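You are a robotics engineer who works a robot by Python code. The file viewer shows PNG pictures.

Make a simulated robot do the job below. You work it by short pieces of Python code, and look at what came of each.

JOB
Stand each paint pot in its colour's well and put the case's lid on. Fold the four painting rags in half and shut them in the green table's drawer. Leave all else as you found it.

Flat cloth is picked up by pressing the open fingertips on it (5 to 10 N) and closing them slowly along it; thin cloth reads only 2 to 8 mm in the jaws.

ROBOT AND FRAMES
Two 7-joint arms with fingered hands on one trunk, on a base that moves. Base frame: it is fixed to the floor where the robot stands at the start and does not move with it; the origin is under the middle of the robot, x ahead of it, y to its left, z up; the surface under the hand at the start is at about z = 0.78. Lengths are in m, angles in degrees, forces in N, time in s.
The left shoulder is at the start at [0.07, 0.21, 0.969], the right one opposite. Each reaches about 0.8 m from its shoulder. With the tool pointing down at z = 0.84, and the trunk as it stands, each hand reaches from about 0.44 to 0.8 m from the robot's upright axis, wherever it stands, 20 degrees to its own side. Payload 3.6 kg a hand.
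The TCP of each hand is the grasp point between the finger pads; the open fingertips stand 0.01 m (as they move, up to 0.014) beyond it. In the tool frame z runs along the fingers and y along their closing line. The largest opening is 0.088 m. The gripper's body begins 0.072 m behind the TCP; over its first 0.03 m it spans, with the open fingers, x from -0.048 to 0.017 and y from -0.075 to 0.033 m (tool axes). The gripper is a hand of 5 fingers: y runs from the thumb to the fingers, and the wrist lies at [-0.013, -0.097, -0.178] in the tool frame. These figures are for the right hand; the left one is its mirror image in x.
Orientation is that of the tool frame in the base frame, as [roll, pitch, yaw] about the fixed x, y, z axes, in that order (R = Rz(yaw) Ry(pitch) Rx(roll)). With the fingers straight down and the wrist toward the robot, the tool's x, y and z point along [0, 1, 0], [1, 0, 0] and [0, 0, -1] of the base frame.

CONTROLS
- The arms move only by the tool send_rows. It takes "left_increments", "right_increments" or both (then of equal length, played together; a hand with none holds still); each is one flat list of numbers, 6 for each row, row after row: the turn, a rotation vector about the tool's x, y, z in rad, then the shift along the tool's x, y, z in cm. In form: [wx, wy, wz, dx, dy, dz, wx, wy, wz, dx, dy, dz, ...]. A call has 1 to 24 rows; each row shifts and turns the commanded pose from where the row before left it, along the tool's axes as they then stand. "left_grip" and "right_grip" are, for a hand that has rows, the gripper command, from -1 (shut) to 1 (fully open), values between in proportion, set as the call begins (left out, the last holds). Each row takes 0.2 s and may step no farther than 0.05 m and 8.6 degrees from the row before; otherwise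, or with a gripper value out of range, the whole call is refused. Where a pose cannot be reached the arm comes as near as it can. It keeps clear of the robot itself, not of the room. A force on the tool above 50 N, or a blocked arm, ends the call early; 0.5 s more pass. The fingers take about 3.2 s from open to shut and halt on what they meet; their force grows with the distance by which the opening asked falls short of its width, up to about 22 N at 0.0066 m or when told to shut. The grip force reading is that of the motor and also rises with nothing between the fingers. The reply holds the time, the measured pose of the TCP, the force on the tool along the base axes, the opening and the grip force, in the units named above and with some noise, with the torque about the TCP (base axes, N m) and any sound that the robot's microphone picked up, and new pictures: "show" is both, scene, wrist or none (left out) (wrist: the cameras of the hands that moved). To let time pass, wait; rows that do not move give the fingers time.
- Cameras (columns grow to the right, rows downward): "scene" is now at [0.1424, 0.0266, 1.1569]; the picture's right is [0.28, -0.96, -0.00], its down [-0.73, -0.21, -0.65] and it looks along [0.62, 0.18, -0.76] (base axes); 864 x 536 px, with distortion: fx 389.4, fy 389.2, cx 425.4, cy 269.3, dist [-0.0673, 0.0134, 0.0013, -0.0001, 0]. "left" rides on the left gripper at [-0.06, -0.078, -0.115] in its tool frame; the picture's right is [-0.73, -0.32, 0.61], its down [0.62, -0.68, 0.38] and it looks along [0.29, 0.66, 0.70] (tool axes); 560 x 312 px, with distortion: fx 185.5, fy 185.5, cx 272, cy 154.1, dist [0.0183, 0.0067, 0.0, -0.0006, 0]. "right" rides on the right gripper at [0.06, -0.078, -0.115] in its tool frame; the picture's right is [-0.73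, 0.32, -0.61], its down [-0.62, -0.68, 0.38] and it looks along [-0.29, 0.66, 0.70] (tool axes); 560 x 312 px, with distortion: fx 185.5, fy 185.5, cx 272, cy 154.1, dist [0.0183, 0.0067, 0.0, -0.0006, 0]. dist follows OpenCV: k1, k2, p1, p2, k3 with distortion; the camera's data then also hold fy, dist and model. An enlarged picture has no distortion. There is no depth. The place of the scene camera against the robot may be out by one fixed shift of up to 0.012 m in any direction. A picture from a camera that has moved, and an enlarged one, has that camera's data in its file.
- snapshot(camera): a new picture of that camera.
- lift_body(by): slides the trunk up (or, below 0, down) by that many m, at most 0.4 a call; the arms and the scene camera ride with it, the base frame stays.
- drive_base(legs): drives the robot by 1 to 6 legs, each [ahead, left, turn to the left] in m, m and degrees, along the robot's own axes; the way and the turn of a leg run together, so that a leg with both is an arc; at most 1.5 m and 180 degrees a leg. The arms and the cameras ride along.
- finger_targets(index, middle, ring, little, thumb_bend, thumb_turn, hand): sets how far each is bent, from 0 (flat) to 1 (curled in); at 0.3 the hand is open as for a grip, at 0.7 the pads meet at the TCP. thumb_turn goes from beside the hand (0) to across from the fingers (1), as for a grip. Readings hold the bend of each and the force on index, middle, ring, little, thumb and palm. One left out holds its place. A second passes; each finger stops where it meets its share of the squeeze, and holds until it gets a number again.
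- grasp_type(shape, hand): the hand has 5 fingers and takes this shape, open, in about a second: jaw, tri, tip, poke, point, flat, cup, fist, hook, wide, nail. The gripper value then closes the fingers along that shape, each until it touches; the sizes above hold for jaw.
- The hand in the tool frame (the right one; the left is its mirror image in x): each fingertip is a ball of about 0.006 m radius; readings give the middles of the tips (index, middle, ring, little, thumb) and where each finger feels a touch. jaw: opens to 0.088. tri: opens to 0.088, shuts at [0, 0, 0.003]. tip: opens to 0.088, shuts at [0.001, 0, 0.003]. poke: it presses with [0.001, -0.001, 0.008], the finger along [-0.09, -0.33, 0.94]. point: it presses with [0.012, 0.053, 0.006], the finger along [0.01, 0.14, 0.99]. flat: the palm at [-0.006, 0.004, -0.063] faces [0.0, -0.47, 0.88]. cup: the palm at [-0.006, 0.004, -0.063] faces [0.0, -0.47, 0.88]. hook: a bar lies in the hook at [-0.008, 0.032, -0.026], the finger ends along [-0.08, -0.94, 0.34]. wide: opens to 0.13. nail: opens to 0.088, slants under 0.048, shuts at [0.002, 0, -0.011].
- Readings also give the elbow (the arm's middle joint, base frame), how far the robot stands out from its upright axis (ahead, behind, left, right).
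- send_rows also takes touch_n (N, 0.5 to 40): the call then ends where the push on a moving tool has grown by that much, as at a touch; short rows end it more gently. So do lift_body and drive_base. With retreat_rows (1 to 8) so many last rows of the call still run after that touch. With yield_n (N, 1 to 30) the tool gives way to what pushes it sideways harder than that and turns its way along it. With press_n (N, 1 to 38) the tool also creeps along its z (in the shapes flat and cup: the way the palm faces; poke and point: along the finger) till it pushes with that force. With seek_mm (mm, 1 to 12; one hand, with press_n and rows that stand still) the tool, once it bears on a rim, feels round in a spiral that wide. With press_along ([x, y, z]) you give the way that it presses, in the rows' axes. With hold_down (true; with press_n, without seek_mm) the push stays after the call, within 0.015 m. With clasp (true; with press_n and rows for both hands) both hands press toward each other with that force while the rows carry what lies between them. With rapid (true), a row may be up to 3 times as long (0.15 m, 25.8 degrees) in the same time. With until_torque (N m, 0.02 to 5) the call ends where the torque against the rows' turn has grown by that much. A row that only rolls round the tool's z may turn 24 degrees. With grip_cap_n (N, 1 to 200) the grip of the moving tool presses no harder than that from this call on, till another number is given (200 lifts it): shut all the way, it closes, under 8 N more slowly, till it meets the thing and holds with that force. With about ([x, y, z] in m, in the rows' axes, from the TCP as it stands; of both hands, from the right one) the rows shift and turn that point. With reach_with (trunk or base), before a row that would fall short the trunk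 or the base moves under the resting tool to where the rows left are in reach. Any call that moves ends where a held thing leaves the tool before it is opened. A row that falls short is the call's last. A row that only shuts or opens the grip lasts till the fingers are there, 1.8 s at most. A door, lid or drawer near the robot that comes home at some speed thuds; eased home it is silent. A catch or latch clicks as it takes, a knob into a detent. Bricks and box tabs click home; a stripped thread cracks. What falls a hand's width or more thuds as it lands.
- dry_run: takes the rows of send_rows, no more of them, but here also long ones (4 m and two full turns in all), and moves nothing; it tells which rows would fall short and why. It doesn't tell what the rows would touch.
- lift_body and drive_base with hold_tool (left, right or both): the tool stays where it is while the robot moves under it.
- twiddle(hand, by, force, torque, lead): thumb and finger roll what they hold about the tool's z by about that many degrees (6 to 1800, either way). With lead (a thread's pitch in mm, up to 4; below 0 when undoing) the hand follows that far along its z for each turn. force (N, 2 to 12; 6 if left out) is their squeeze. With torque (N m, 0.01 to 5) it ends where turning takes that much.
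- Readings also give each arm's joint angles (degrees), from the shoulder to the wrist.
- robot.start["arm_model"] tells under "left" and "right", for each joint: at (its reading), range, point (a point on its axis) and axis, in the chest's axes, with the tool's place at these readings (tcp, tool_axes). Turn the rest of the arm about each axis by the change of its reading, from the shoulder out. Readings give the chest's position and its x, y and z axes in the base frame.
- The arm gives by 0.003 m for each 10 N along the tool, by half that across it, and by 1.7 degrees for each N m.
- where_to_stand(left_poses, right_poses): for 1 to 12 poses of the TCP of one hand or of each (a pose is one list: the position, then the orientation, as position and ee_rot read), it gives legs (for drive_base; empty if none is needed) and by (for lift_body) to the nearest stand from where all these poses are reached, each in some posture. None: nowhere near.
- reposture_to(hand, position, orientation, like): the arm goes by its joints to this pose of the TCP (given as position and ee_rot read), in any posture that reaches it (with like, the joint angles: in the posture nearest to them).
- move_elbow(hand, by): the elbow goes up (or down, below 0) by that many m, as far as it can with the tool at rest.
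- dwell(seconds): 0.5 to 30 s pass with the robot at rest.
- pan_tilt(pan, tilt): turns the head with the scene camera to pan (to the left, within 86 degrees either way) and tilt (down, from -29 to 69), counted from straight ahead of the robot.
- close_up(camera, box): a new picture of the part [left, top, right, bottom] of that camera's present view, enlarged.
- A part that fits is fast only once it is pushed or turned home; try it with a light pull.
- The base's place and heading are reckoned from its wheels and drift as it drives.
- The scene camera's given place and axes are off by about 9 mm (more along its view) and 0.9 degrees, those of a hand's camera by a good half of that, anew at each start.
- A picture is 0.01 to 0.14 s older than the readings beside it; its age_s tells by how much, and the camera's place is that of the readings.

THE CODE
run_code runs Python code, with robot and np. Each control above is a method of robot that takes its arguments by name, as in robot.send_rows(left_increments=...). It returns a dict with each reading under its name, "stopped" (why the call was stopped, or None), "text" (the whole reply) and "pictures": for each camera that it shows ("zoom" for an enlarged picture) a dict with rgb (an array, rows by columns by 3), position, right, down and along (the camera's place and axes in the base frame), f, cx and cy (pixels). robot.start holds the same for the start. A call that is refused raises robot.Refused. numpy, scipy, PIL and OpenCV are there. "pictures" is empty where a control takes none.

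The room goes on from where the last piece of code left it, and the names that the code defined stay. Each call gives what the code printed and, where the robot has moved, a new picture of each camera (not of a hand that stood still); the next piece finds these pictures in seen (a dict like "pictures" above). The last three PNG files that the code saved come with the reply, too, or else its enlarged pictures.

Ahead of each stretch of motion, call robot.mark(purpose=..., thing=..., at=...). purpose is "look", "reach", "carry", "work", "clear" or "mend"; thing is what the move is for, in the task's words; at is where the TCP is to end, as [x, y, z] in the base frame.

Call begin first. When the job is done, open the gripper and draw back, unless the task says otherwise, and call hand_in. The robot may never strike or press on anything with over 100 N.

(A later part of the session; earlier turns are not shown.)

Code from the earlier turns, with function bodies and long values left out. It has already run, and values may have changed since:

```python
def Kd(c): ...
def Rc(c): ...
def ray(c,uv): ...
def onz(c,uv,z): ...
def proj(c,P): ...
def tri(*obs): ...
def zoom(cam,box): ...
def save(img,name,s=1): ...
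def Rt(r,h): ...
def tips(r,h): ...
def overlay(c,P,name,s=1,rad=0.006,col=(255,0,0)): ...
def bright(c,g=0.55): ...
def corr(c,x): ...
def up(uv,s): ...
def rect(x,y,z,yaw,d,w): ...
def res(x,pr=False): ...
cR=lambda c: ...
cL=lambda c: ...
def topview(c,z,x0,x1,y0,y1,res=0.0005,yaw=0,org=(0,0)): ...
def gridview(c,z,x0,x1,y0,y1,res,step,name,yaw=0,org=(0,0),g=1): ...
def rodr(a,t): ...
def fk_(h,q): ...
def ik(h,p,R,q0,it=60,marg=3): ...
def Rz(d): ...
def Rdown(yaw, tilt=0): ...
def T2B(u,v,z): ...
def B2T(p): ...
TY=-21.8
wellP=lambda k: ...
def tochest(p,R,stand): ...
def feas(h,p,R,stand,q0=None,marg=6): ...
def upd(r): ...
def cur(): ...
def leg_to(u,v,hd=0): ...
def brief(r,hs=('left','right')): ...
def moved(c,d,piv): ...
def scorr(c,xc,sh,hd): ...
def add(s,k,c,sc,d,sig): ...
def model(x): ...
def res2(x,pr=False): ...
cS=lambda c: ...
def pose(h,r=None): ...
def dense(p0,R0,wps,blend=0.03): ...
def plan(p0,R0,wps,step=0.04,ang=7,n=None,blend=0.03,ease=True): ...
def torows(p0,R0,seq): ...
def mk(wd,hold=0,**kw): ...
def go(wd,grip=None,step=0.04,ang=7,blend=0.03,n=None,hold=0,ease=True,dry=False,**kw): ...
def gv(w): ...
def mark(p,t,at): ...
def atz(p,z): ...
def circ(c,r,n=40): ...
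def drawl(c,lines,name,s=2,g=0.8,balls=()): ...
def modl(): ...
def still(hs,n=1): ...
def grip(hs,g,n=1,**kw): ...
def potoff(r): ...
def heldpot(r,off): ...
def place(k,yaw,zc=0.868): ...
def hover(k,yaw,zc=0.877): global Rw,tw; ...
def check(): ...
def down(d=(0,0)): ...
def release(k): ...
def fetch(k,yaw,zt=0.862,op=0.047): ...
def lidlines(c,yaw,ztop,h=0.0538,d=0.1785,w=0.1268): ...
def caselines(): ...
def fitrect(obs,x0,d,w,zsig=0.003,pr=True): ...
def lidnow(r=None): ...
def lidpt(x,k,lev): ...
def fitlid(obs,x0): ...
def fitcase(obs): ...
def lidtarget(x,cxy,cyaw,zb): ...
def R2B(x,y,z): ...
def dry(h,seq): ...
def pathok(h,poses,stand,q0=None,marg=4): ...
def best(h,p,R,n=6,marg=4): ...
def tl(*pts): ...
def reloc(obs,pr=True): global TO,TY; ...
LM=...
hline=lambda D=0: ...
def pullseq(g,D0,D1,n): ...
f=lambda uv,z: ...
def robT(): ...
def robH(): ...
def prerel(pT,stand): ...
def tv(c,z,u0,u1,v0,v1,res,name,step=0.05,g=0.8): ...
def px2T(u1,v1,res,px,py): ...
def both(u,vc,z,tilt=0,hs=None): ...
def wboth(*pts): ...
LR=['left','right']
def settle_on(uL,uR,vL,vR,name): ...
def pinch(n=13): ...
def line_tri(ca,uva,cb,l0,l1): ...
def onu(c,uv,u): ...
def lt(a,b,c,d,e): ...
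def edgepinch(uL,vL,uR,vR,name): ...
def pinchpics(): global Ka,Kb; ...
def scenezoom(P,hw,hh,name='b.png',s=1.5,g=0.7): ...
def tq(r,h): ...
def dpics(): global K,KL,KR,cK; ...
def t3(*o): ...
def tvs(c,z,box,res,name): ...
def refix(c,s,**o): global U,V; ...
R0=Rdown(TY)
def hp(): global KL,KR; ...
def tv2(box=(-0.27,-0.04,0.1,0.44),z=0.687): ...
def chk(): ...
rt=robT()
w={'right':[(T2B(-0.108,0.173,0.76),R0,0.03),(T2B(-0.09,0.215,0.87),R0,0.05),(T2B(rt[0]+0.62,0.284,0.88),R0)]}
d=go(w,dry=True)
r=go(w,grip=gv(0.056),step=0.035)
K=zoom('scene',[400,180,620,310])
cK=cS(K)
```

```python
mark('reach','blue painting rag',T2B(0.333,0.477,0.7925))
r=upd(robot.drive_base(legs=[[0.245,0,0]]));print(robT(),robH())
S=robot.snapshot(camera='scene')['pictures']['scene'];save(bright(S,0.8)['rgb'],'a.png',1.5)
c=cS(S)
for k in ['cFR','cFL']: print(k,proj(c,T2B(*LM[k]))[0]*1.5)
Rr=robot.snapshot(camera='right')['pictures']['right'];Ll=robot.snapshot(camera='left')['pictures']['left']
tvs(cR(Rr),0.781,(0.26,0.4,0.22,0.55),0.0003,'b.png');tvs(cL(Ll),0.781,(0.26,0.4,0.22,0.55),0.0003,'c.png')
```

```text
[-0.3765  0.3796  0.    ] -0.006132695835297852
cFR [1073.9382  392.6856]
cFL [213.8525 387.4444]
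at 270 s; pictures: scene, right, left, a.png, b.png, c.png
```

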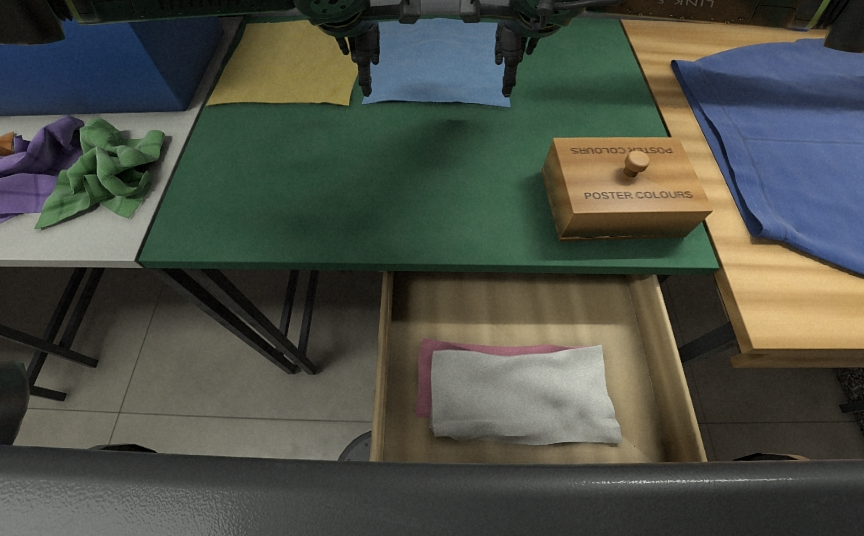

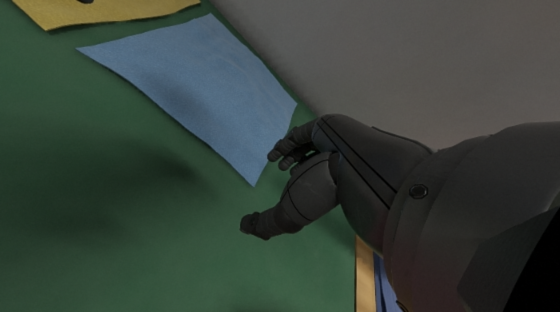

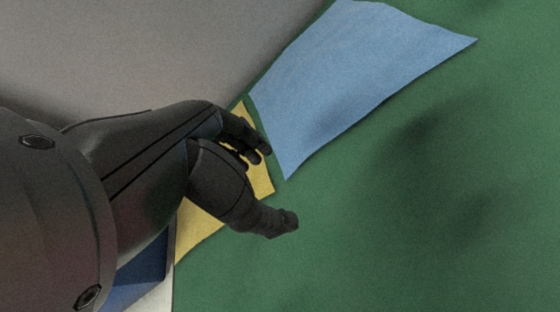

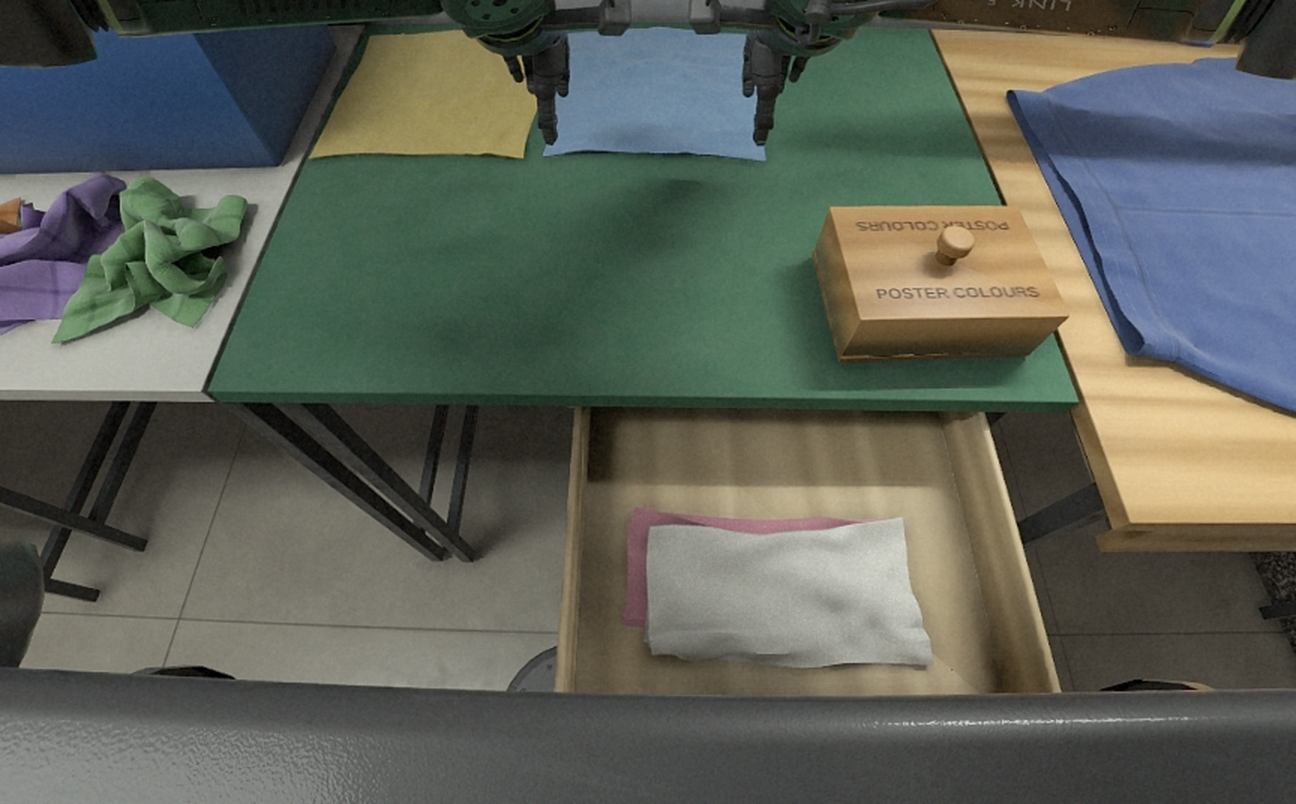

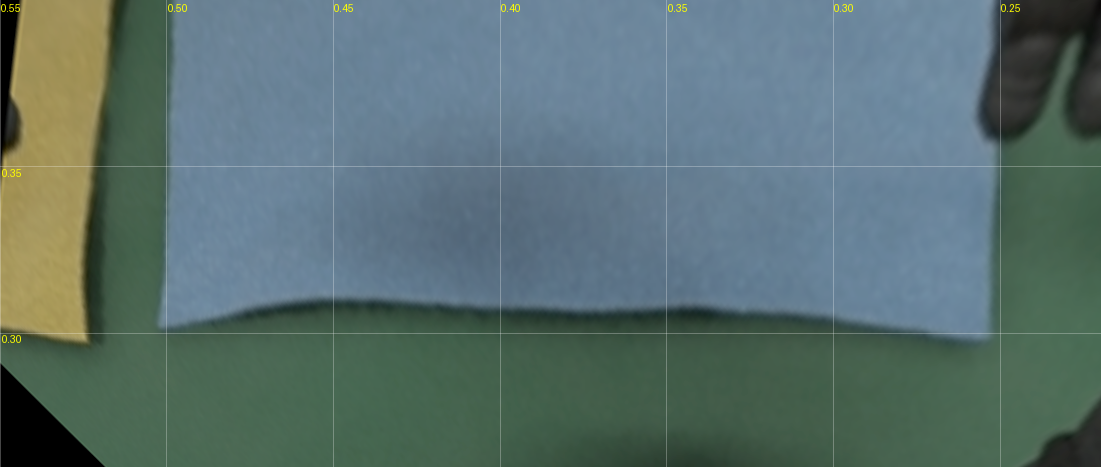

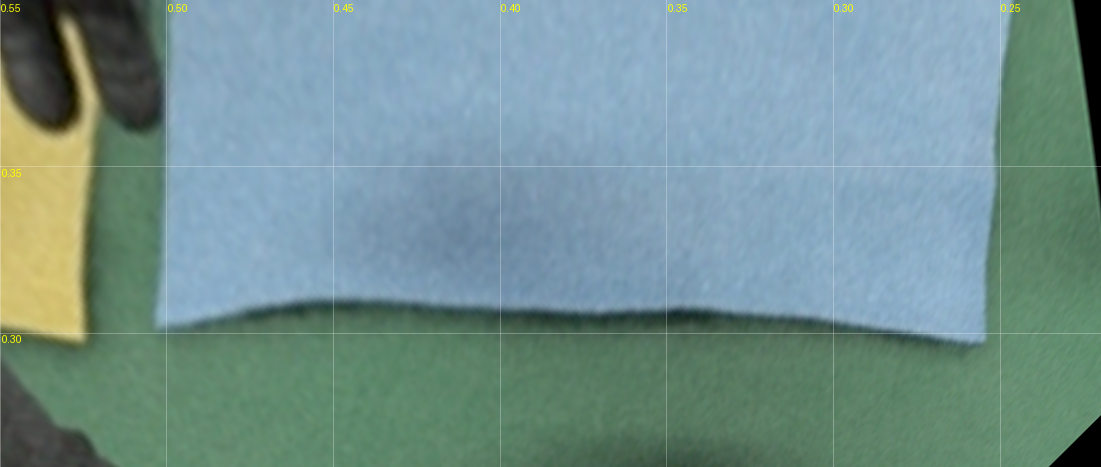

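```python
def land(uL,vL,uR,vR,name,tl_=0.6,tr_=1.0):
    tL=T2B(uL,vL,0.7915);tR=T2B(uR,vR,0.7915);mark('reach',name+' painting rag',tL)
    RL,RR=Rdown(TY,tl_),Rdown(TY,tr_)
    w={'left':[(tL+[0,0,0.035],RL,0.03),(tL,RL)],'right':[(tR+[0,0,0.035],RR,0.03),(tR,RR)]}
    d=go(w,dry=True);assert d.startswith('every'),d
    r=go(w,step=0.025)
    mark('work',name+' painting rag',tL-[0,0,0.002])
    r=upd(robot.send_rows(**still(LR,5),press_n=7));brief(r)
    for h in LR: print(h,tq(r,h),r[h+'_fingertips'])
    pinchpics()
land(0.328,0.477,0.3225,0.279,'blue')
```

```text
t 274.4 stopped None base [0.2624, 0.3732, -22.1] chest [0.2668, 0.3703, 1.0508]
  left T [0.33   0.4775 0.7907] rot [179.1, -0.1, 67.9] F [1.2, -0.4, 8.0] w 0.0538 g 0.1 ff [0.1, 0.0, 0.0, 0.0, 0.0, 0.0] q [92.0, 16.5, -112.4, 59.8, 69.7, -47.0, 58.4]
  right T [0.3236 0.2793 0.7896] rot [179.0, 0.1, 67.9] F [1.8, 0.0, 6.7] w 0.0561 g 0.1 ff [0.1, 0.0, 0.1, 0.0, 2.8, 0.0] q [92.1, 18.1, -112.0, 63.0, -112.6, 47.6, -119.3]
left Tv -0.228 Tu 0.157 Fu 1.3 Fv 0.1 Fz 8.0 [[-0.0052, 0.034, 0.0034], [0.0089, 0.0348, 0.0029], [0.023, 0.0344, -0.0002], [0.0361, 0.0348, -0.0099], [0.0007, -0.0355, 0.0024]]
right Tv 0.028 Tu -0.011 Fu 1.7 Fv 0.7 Fz 6.7 [[0.0056, 0.0345, 0.004], [-0.0101, 0.0348, 0.0034], [-0.0222, 0.0339, 0.0002], [-0.0365, 0.0363, -0.0111], [0.0006, -0.0351, 0.0018]]
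at 274 s; pictures: scene, right, left, a.png
```

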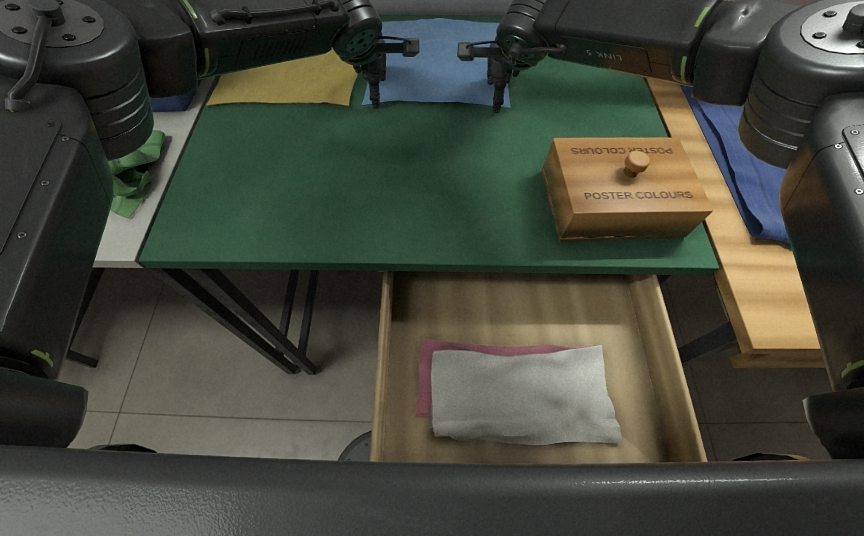

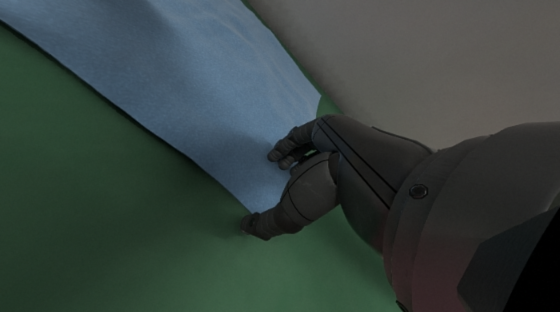

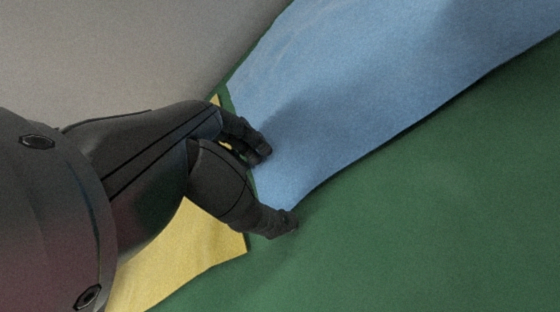

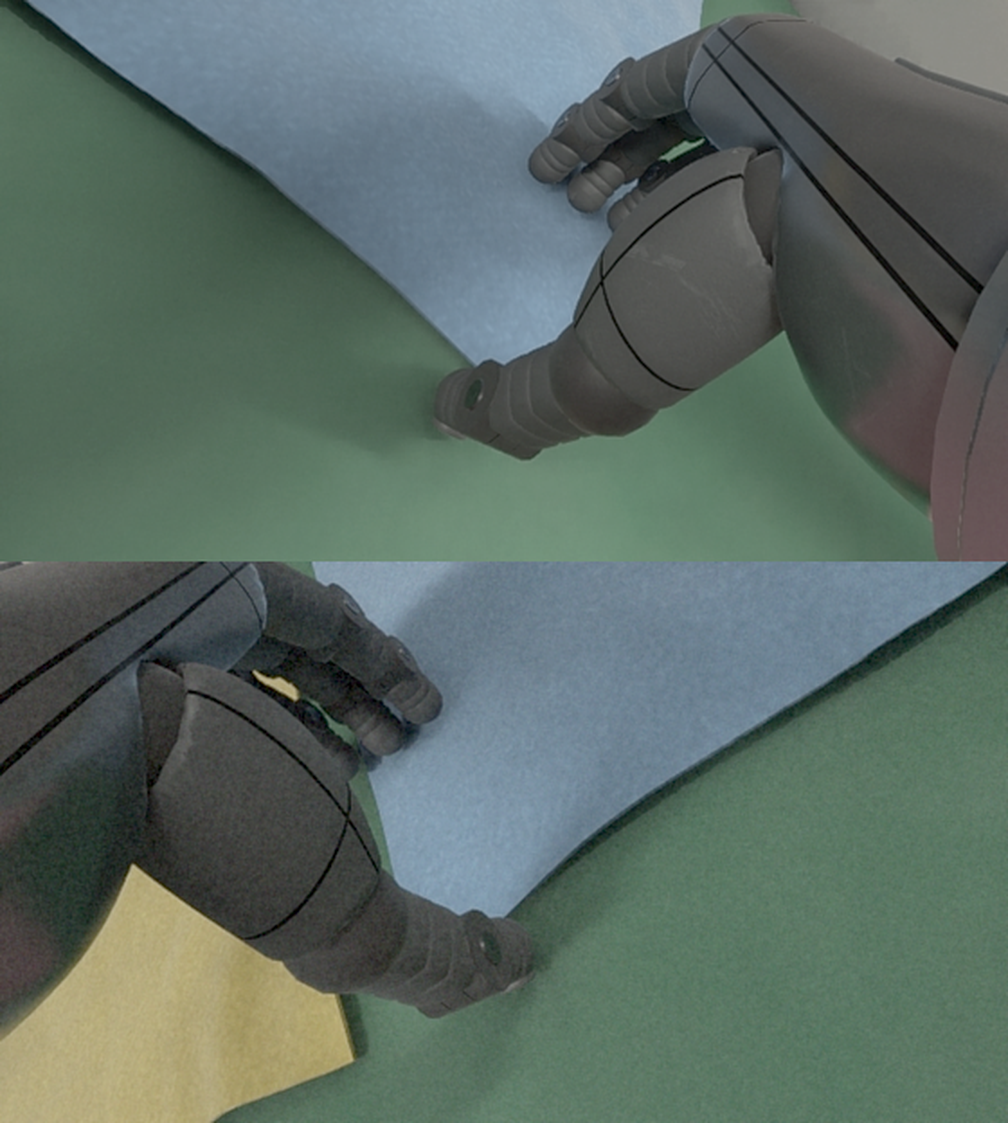

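```python
r=upd(robot.send_rows(left_increments=[-0.016,0,0,0,0,0]+[0.]*12,press_n=7));print(tq(r,'left'),r['left_finger forces'],r['left_ee_rot'],r['right_finger forces'])
if r['left_finger forces'][4]>1 and r['left_finger forces'][4]<5.5:
    r=upd(robot.send_rows(**still(LR,2),left_grip=gv(0.015),right_grip=gv(0.015),press_n=6));brief(r)
    for h in LR: print(h,tq(r,h),r[h+'_fingertips'])
pinchpics()
```

```text
Tv 0.204 Tu 0.025 Fu 2.3 Fv 0.7 Fz 8.7 [0.0, 0.1, 0.0, 0.0, 6.1, 0.0] [178.6, -0.1, 67.9] [0.0, 0.0, 0.1, 0.0, 2.9, 0.0]
at 276 s; pictures: scene, a.png
```

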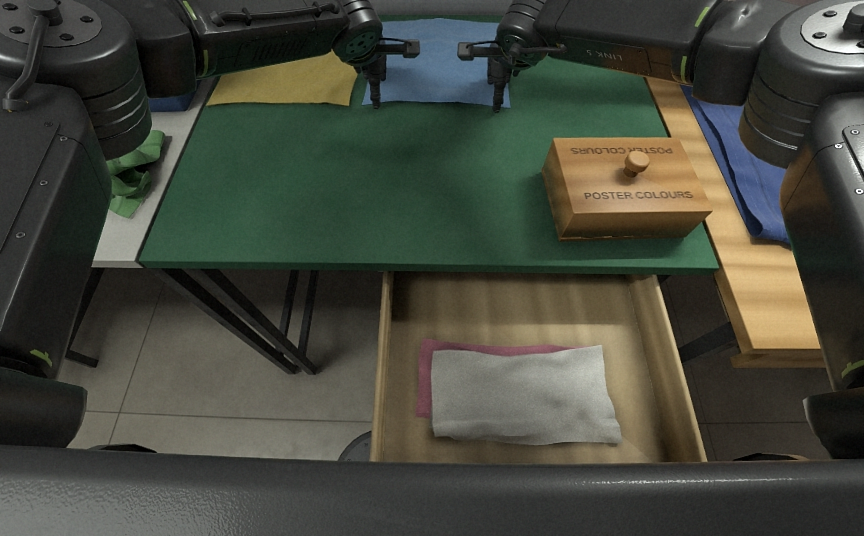

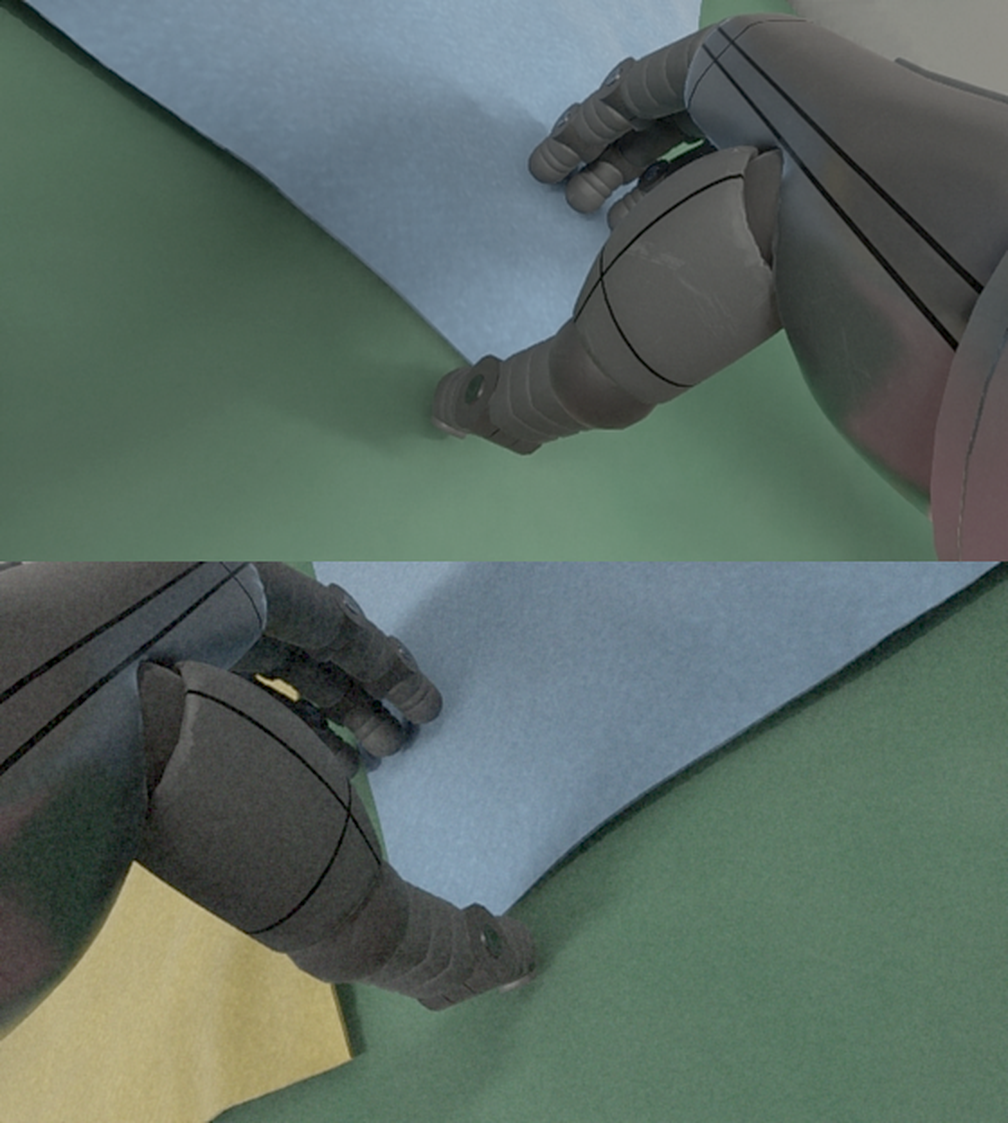

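```python
r=upd(robot.send_rows(**still(LR,2),left_grip=gv(0.015),right_grip=gv(0.015),press_n=6));brief(r)
for h in LR: print(h,tq(r,h),r[h+'_fingertips'])
pinchpics()
```

```text
t 278.6 stopped None base [0.2625, 0.3732, -22.1] chest [0.267, 0.3698, 1.0507]
  left T [0.33   0.4763 0.7906] rot [178.4, 0.0, 67.9] F [2.4, -2.3, 6.5] w 0.0076 g 1.1 ff [0.0, 0.1, 0.0, 0.0, 1.5, 0.0] q [92.1, 16.9, -112.5, 60.9, 68.2, -46.6, 60.0]
  right T [0.3244 0.2784 0.7903] rot [178.9, -0.1, 67.8] F [2.1, -0.9, 8.0] w 0.0082 g 1.0 ff [0.0, 0.1, 0.1, 0.1, 0.0, 0.1] q [92.2, 18.2, -111.9, 63.0, -112.6, 47.6, -119.2]
left Tv 0.037 Tu -0.015 Fu 3.1 Fv -1.2 Fz 6.5 [[-0.0044, 0.0016, 0.0036], [0.0095, 0.0182, 0.0027], [0.0226, 0.004, 0.001], [0.0355, 0.0061, -0.0099], [0.0006, -0.0104, 0.0022]]
right Tv -0.109 Tu 0.077 Fu 2.3 Fv -0.0 Fz 8.0 [[0.0058, 0.0043, 0.0045], [-0.0092, 0.0172, 0.0025], [-0.0223, 0.0051, 0.0005], [-0.0361, 0.0073, -0.0098], [0.0005, -0.0077, 0.002]]
at 279 s; pictures: scene, right, left, a.png
```

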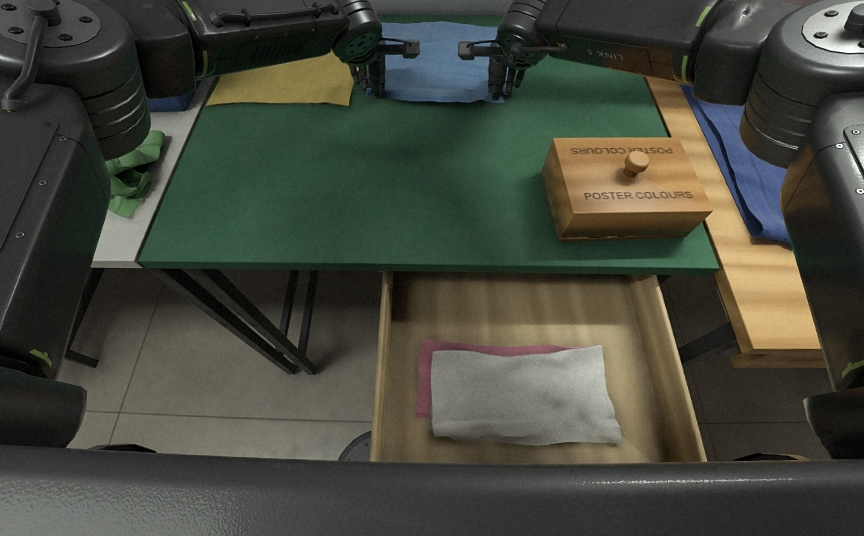

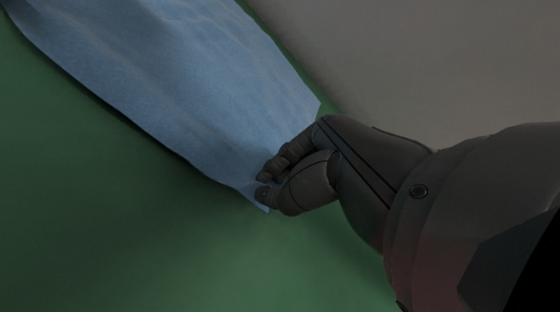

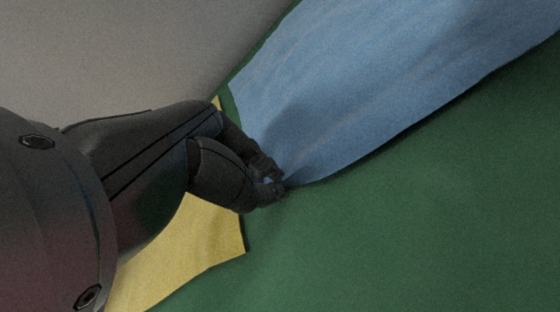

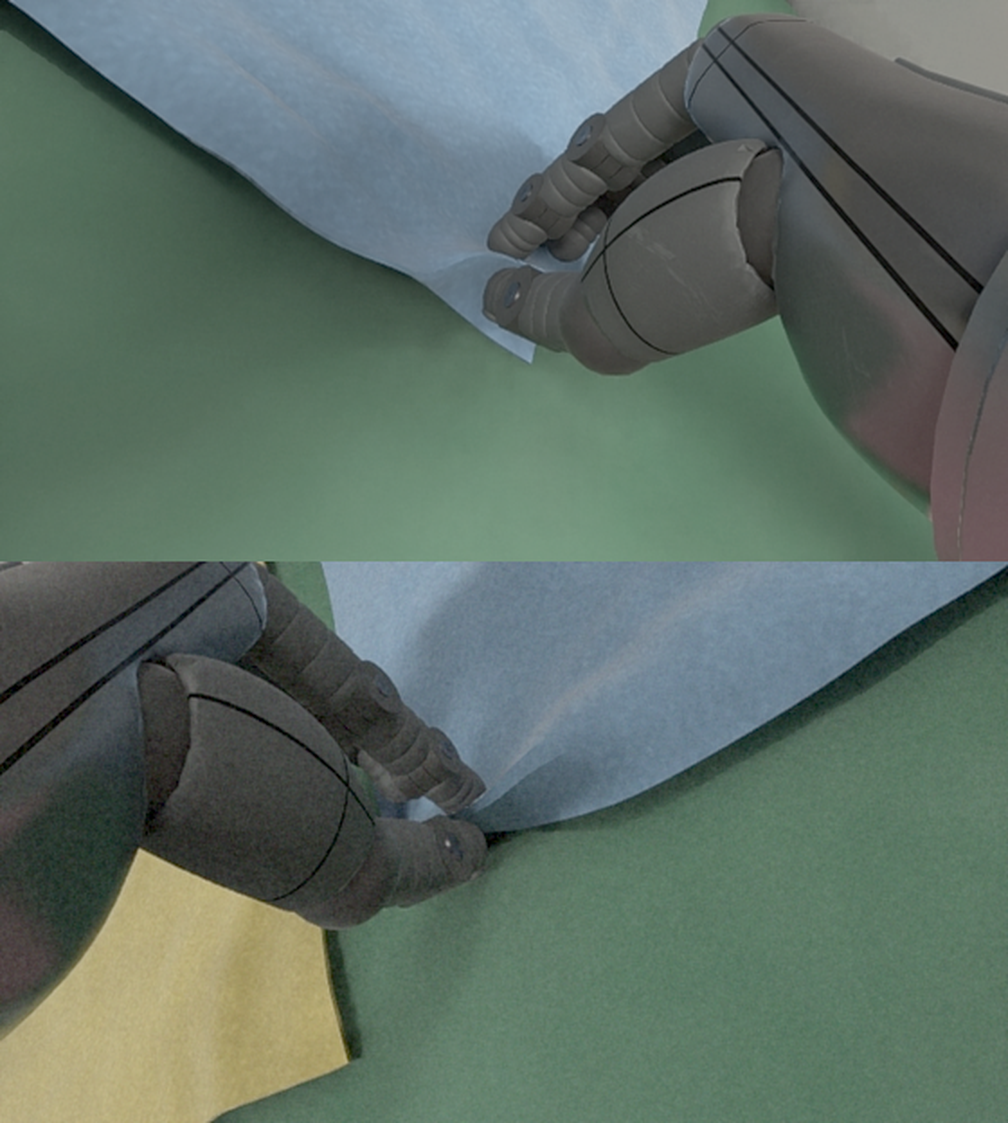

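```python
def pz():
    Ka=zoom('right',[225,150,315,220]);Kb=zoom('left',[235,145,325,215])
    save(np.vstack([bright(Ka,0.55)['rgb'],bright(Kb,0.55)['rgb']]),'a.png',1.8)
    K=zoom('scene',[340,40,530,130]);save(bright(K,0.6)['rgb'],'b.png',1.7)
pz()
```

```text
at 279 s; pictures: a.png, b.png
```

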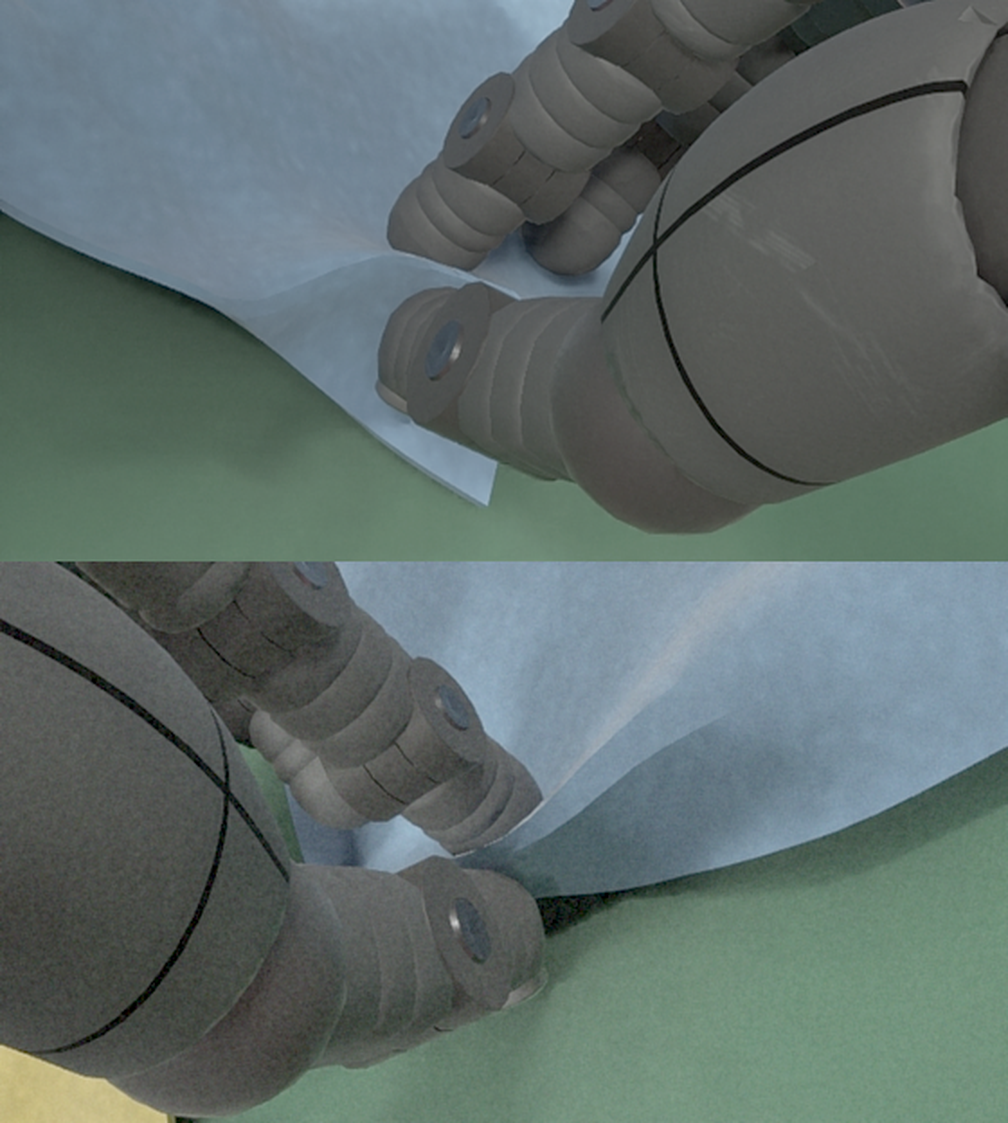

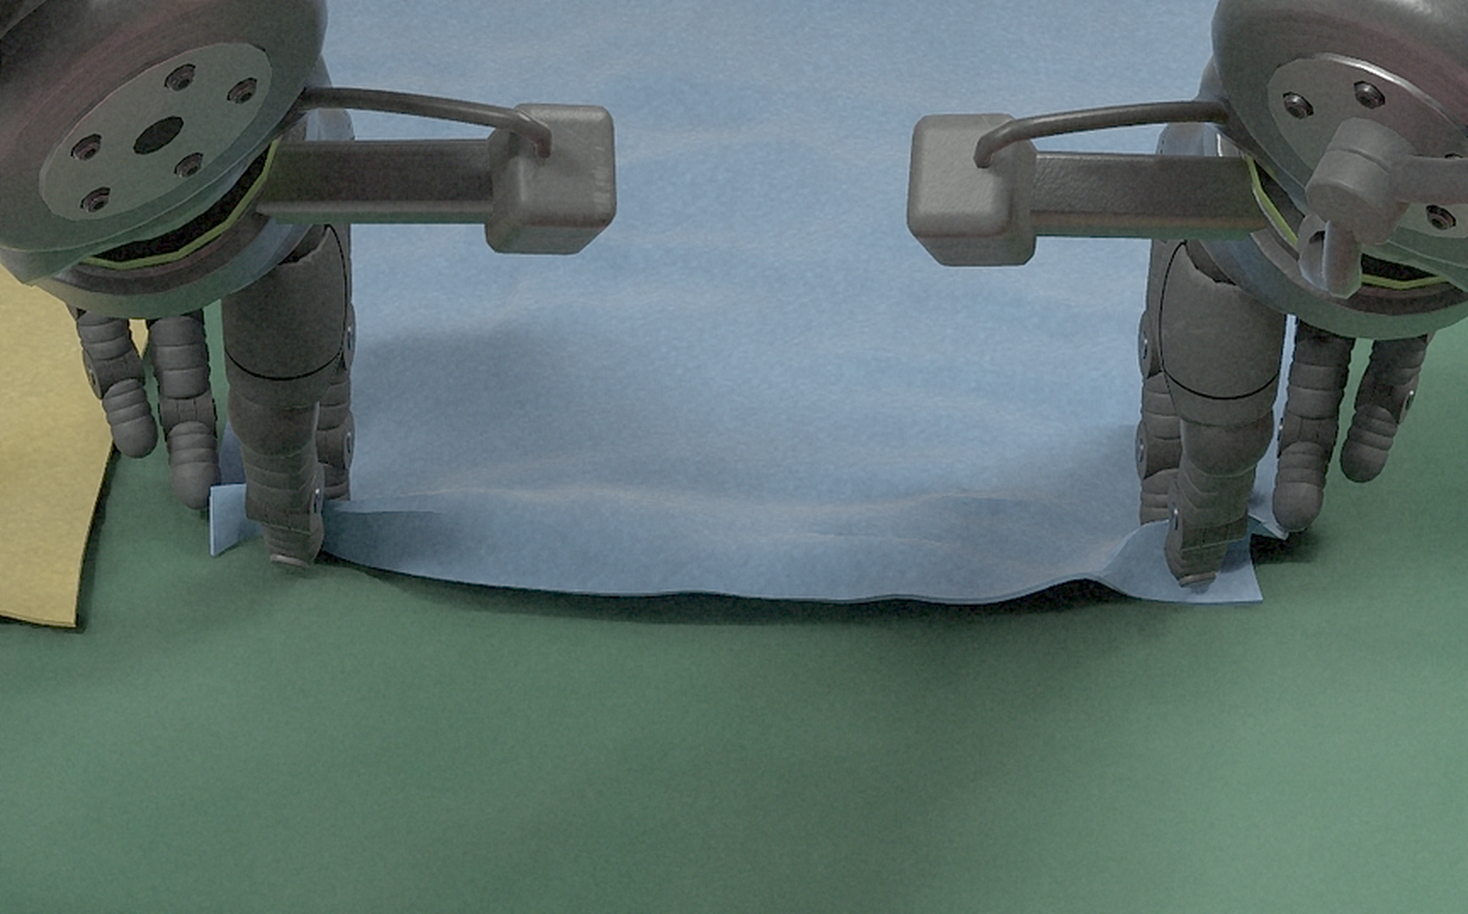

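```python
r=grip(LR,-1,1)
HS=0.097
mark('carry','blue painting rag',T2B(0.32,0.377+HS,0.84))
r=go(wboth((0.322,0.3775,0.84)),step=0.015);brief(r)
pinchpics();K=zoom('scene',[320,0,550,130]);save(bright(K,0.6)['rgb'],'b.png',1.5)
```

```text
t 281.6 stopped None base [0.2624, 0.3732, -22.1] chest [0.2684, 0.3694, 1.0507]
  left T [0.3227 0.4743 0.8372] rot [-179.8, 0.0, 67.9] F [-0.3, -0.1, -0.1] w 0.0 g 20.0 ff [0.0, 0.1, 0.0, 0.0, 0.1, 0.0] q [96.5, 18.7, -109.3, 64.4, 72.2, -52.9, 56.8]
  right T [0.322  0.2807 0.8359] rot [-179.7, 0.0, 68.0] F [0.7, 0.7, -0.8] w 0.0 g 19.7 ff [0.1, 0.0, 0.0, 0.0, 0.1, 0.0] q [96.6, 19.2, -109.7, 64.9, -107.7, 52.7, -123.1]
at 282 s; pictures: scene, right, left, a.png, b.png
```

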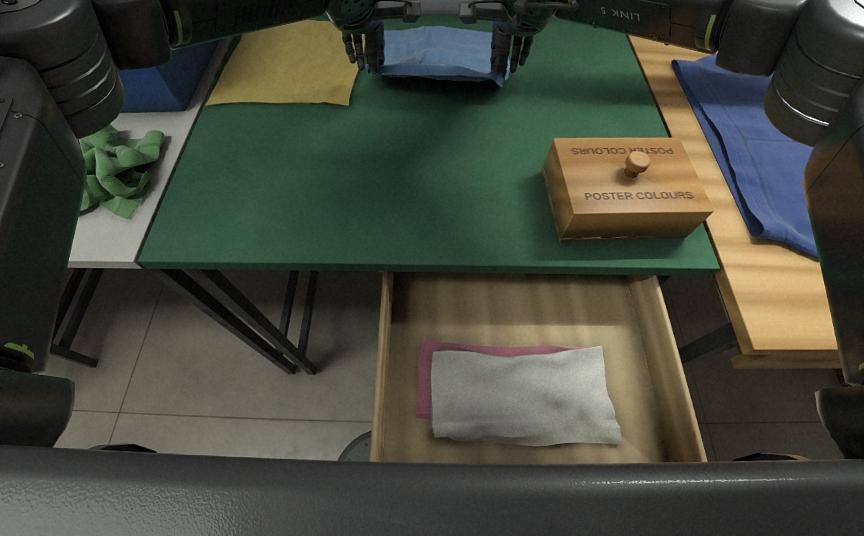

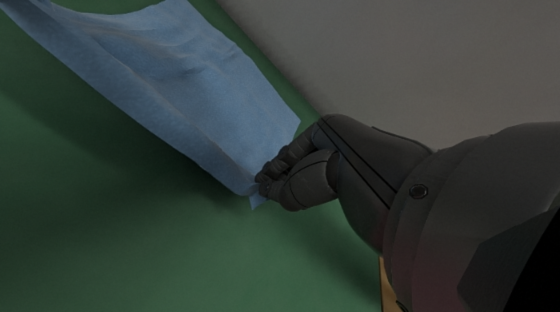

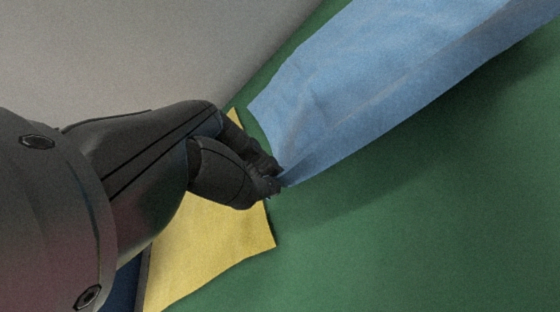

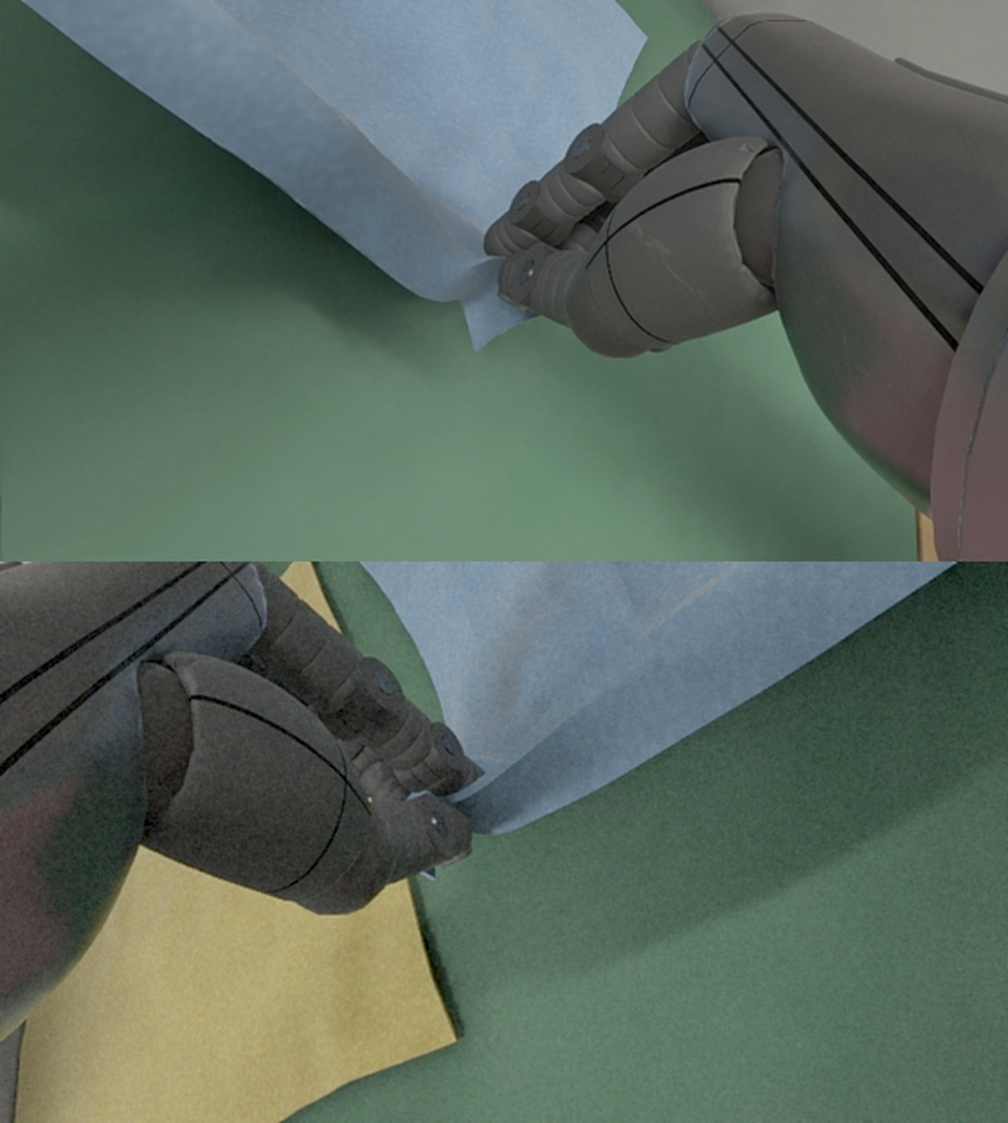

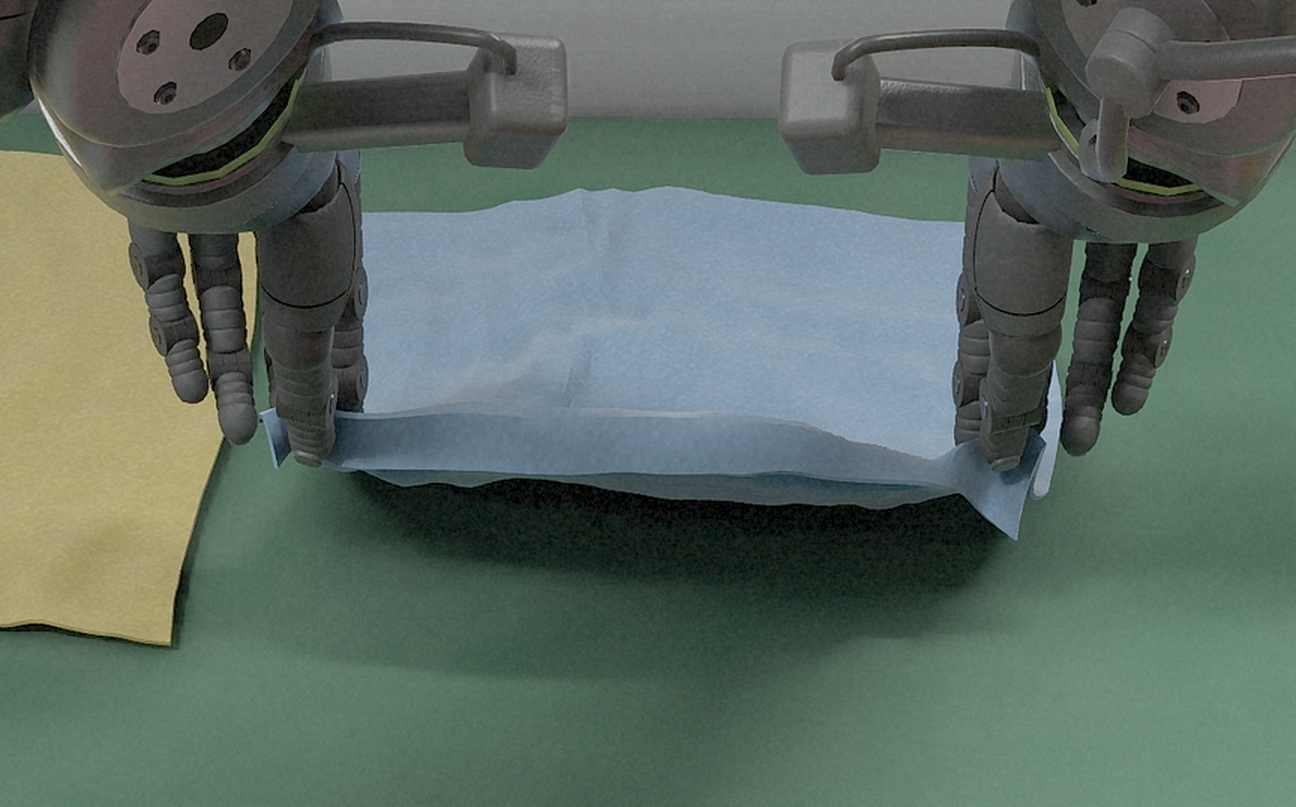

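```python
HS=0.099
for st in [(-0.66,0.377,0,1.05),(-0.66,0.33,0,1.05),(-0.68,0.377,0,1.05)]:
    seq=[(st[0]+0.5,st[1],1.03),(-0.18,0.3,1.0),(-0.2,0.26,0.94),(-0.2,0.26,0.91),(-0.065,0.26,0.79),(-0.12,0.26,0.78),(-0.17,0.26,0.74),(-0.17,0.26,0.715)]
    print(st,[pathok(h,[both(*p)[h] for p in seq],st) for h in LR])
```

```text
(-0.66, 0.377, 0, 1.05) [[0.0, 0.0, 0.0, 0.0, 0.0, 0.0, 0.0, 0.0], [0.0, 0.0, 0.0, 0.0, 0.0, 0.0, 0.0, 0.0]]
(-0.66, 0.33, 0, 1.05) [[0.0, 0.0, 0.0, 0.0, 0.0, 0.0, 0.0, 0.0], [0.0, 0.0, 0.0, 0.0, 0.0, 0.0, 0.0, 0.0]]
(-0.68, 0.377, 0, 1.05) [[0.0, 0.0, 0.0, 0.0, 0.0, 0.0, 0.0, 0.0], [0.0, 0.0, 0.0, 0.0, 0.0, 0.0, 0.0, 0.0]]
at 282 s; pictures: none, as the robot has not moved
```

```python
mark('carry','blue painting rag',T2B(-0.15,0.377+HS,1.03))
w=wboth((0.31,0.38,0.97,0.06),(0.135,0.38,1.035))
d=go(w,dry=True);print(d[:100]);assert d.startswith('every')
r=go(w,step=0.03);brief(r)
r=upd(robot.drive_base(legs=[[-0.29,0,0]]));brief(r);print(robT(),robH())
S=robot.snapshot(camera='scene')['pictures']['scene'];c=cS(S)
for k in ['cFR','cFL','pL','pR']: print(k,proj(c,T2B(*LM[k]))[0])
K=zoom('scene',[300,0,700,310]);cK=cS(K);save(bright(K,0.7)['rgb'],'a.png',1.8)
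KR=zoom('right',[0,0,330,312]);KL=zoom('left',[230,0,560,312]);save(bright(KL,0.6)['rgb'],'b.png',2);save(bright(KR,0.6)['rgb'],'c.png',2)
```

```text
every row is in reach
left fingertips at the last pose, as now bent (base frame): [[0.773, 0.266, 1.
t 284.6 stopped None base [0.2624, 0.3732, -22.1] chest [0.2673, 0.3699, 1.0508]
  left T [0.1338 0.4795 1.0352] rot [-180.0, 0.0, 67.9] F [-0.4, -3.3, 0.4] w 0.0 g 20.4 ff [0.1, 0.0, 0.1, 0.0, 0.0, 0.0] q [135.5, 35.7, -113.8, 111.0, 89.6, -69.9, 73.9]
  right T [0.1351 0.2819 1.035 ] rot [-179.9, -0.1, 67.9] F [1.8, 2.7, -0.1] w 0.0 g 20.1 ff [0.0, 0.1, 0.0, 0.0, 0.0, 0.1] q [136.1, 34.8, -114.7, 110.5, -89.7, 69.1, -105.9]
t 287.0 stopped None base [0.005, 0.4745, -22.1] chest [0.004, 0.4756, 1.0508]
  left T [-0.1498  0.4771  1.036 ] rot [179.9, 0.0, 67.8] F [-1.0, -3.7, -0.2] w 0.0 g 20.0 ff [0.0, 0.0, 0.0, 0.0, 0.0, 0.0] q [135.5, 35.7, -113.8, 111.0, 89.7, -69.9, 73.9]
  right T [-0.1494  0.2795  1.0361] rot [180.0, -0.1, 67.9] F [1.4, 2.9, -0.4] w 0.0 g 20.1 ff [0.0, 0.0, 0.0, 0.0, 0.1, 0.1] q [136.2, 34.9, -114.7, 110.6, -89.6, 69.2, -106.0]
[-0.653   0.3766  0.    ] -0.006132695835297852
cFR [657.1787 116.0683]
cFL [201.9117 114.8447]
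pL [371.6501 262.0402]
pR [662.923  264.6204]
at 288 s; pictures: scene, right, left, a.png, b.png, c.png
```

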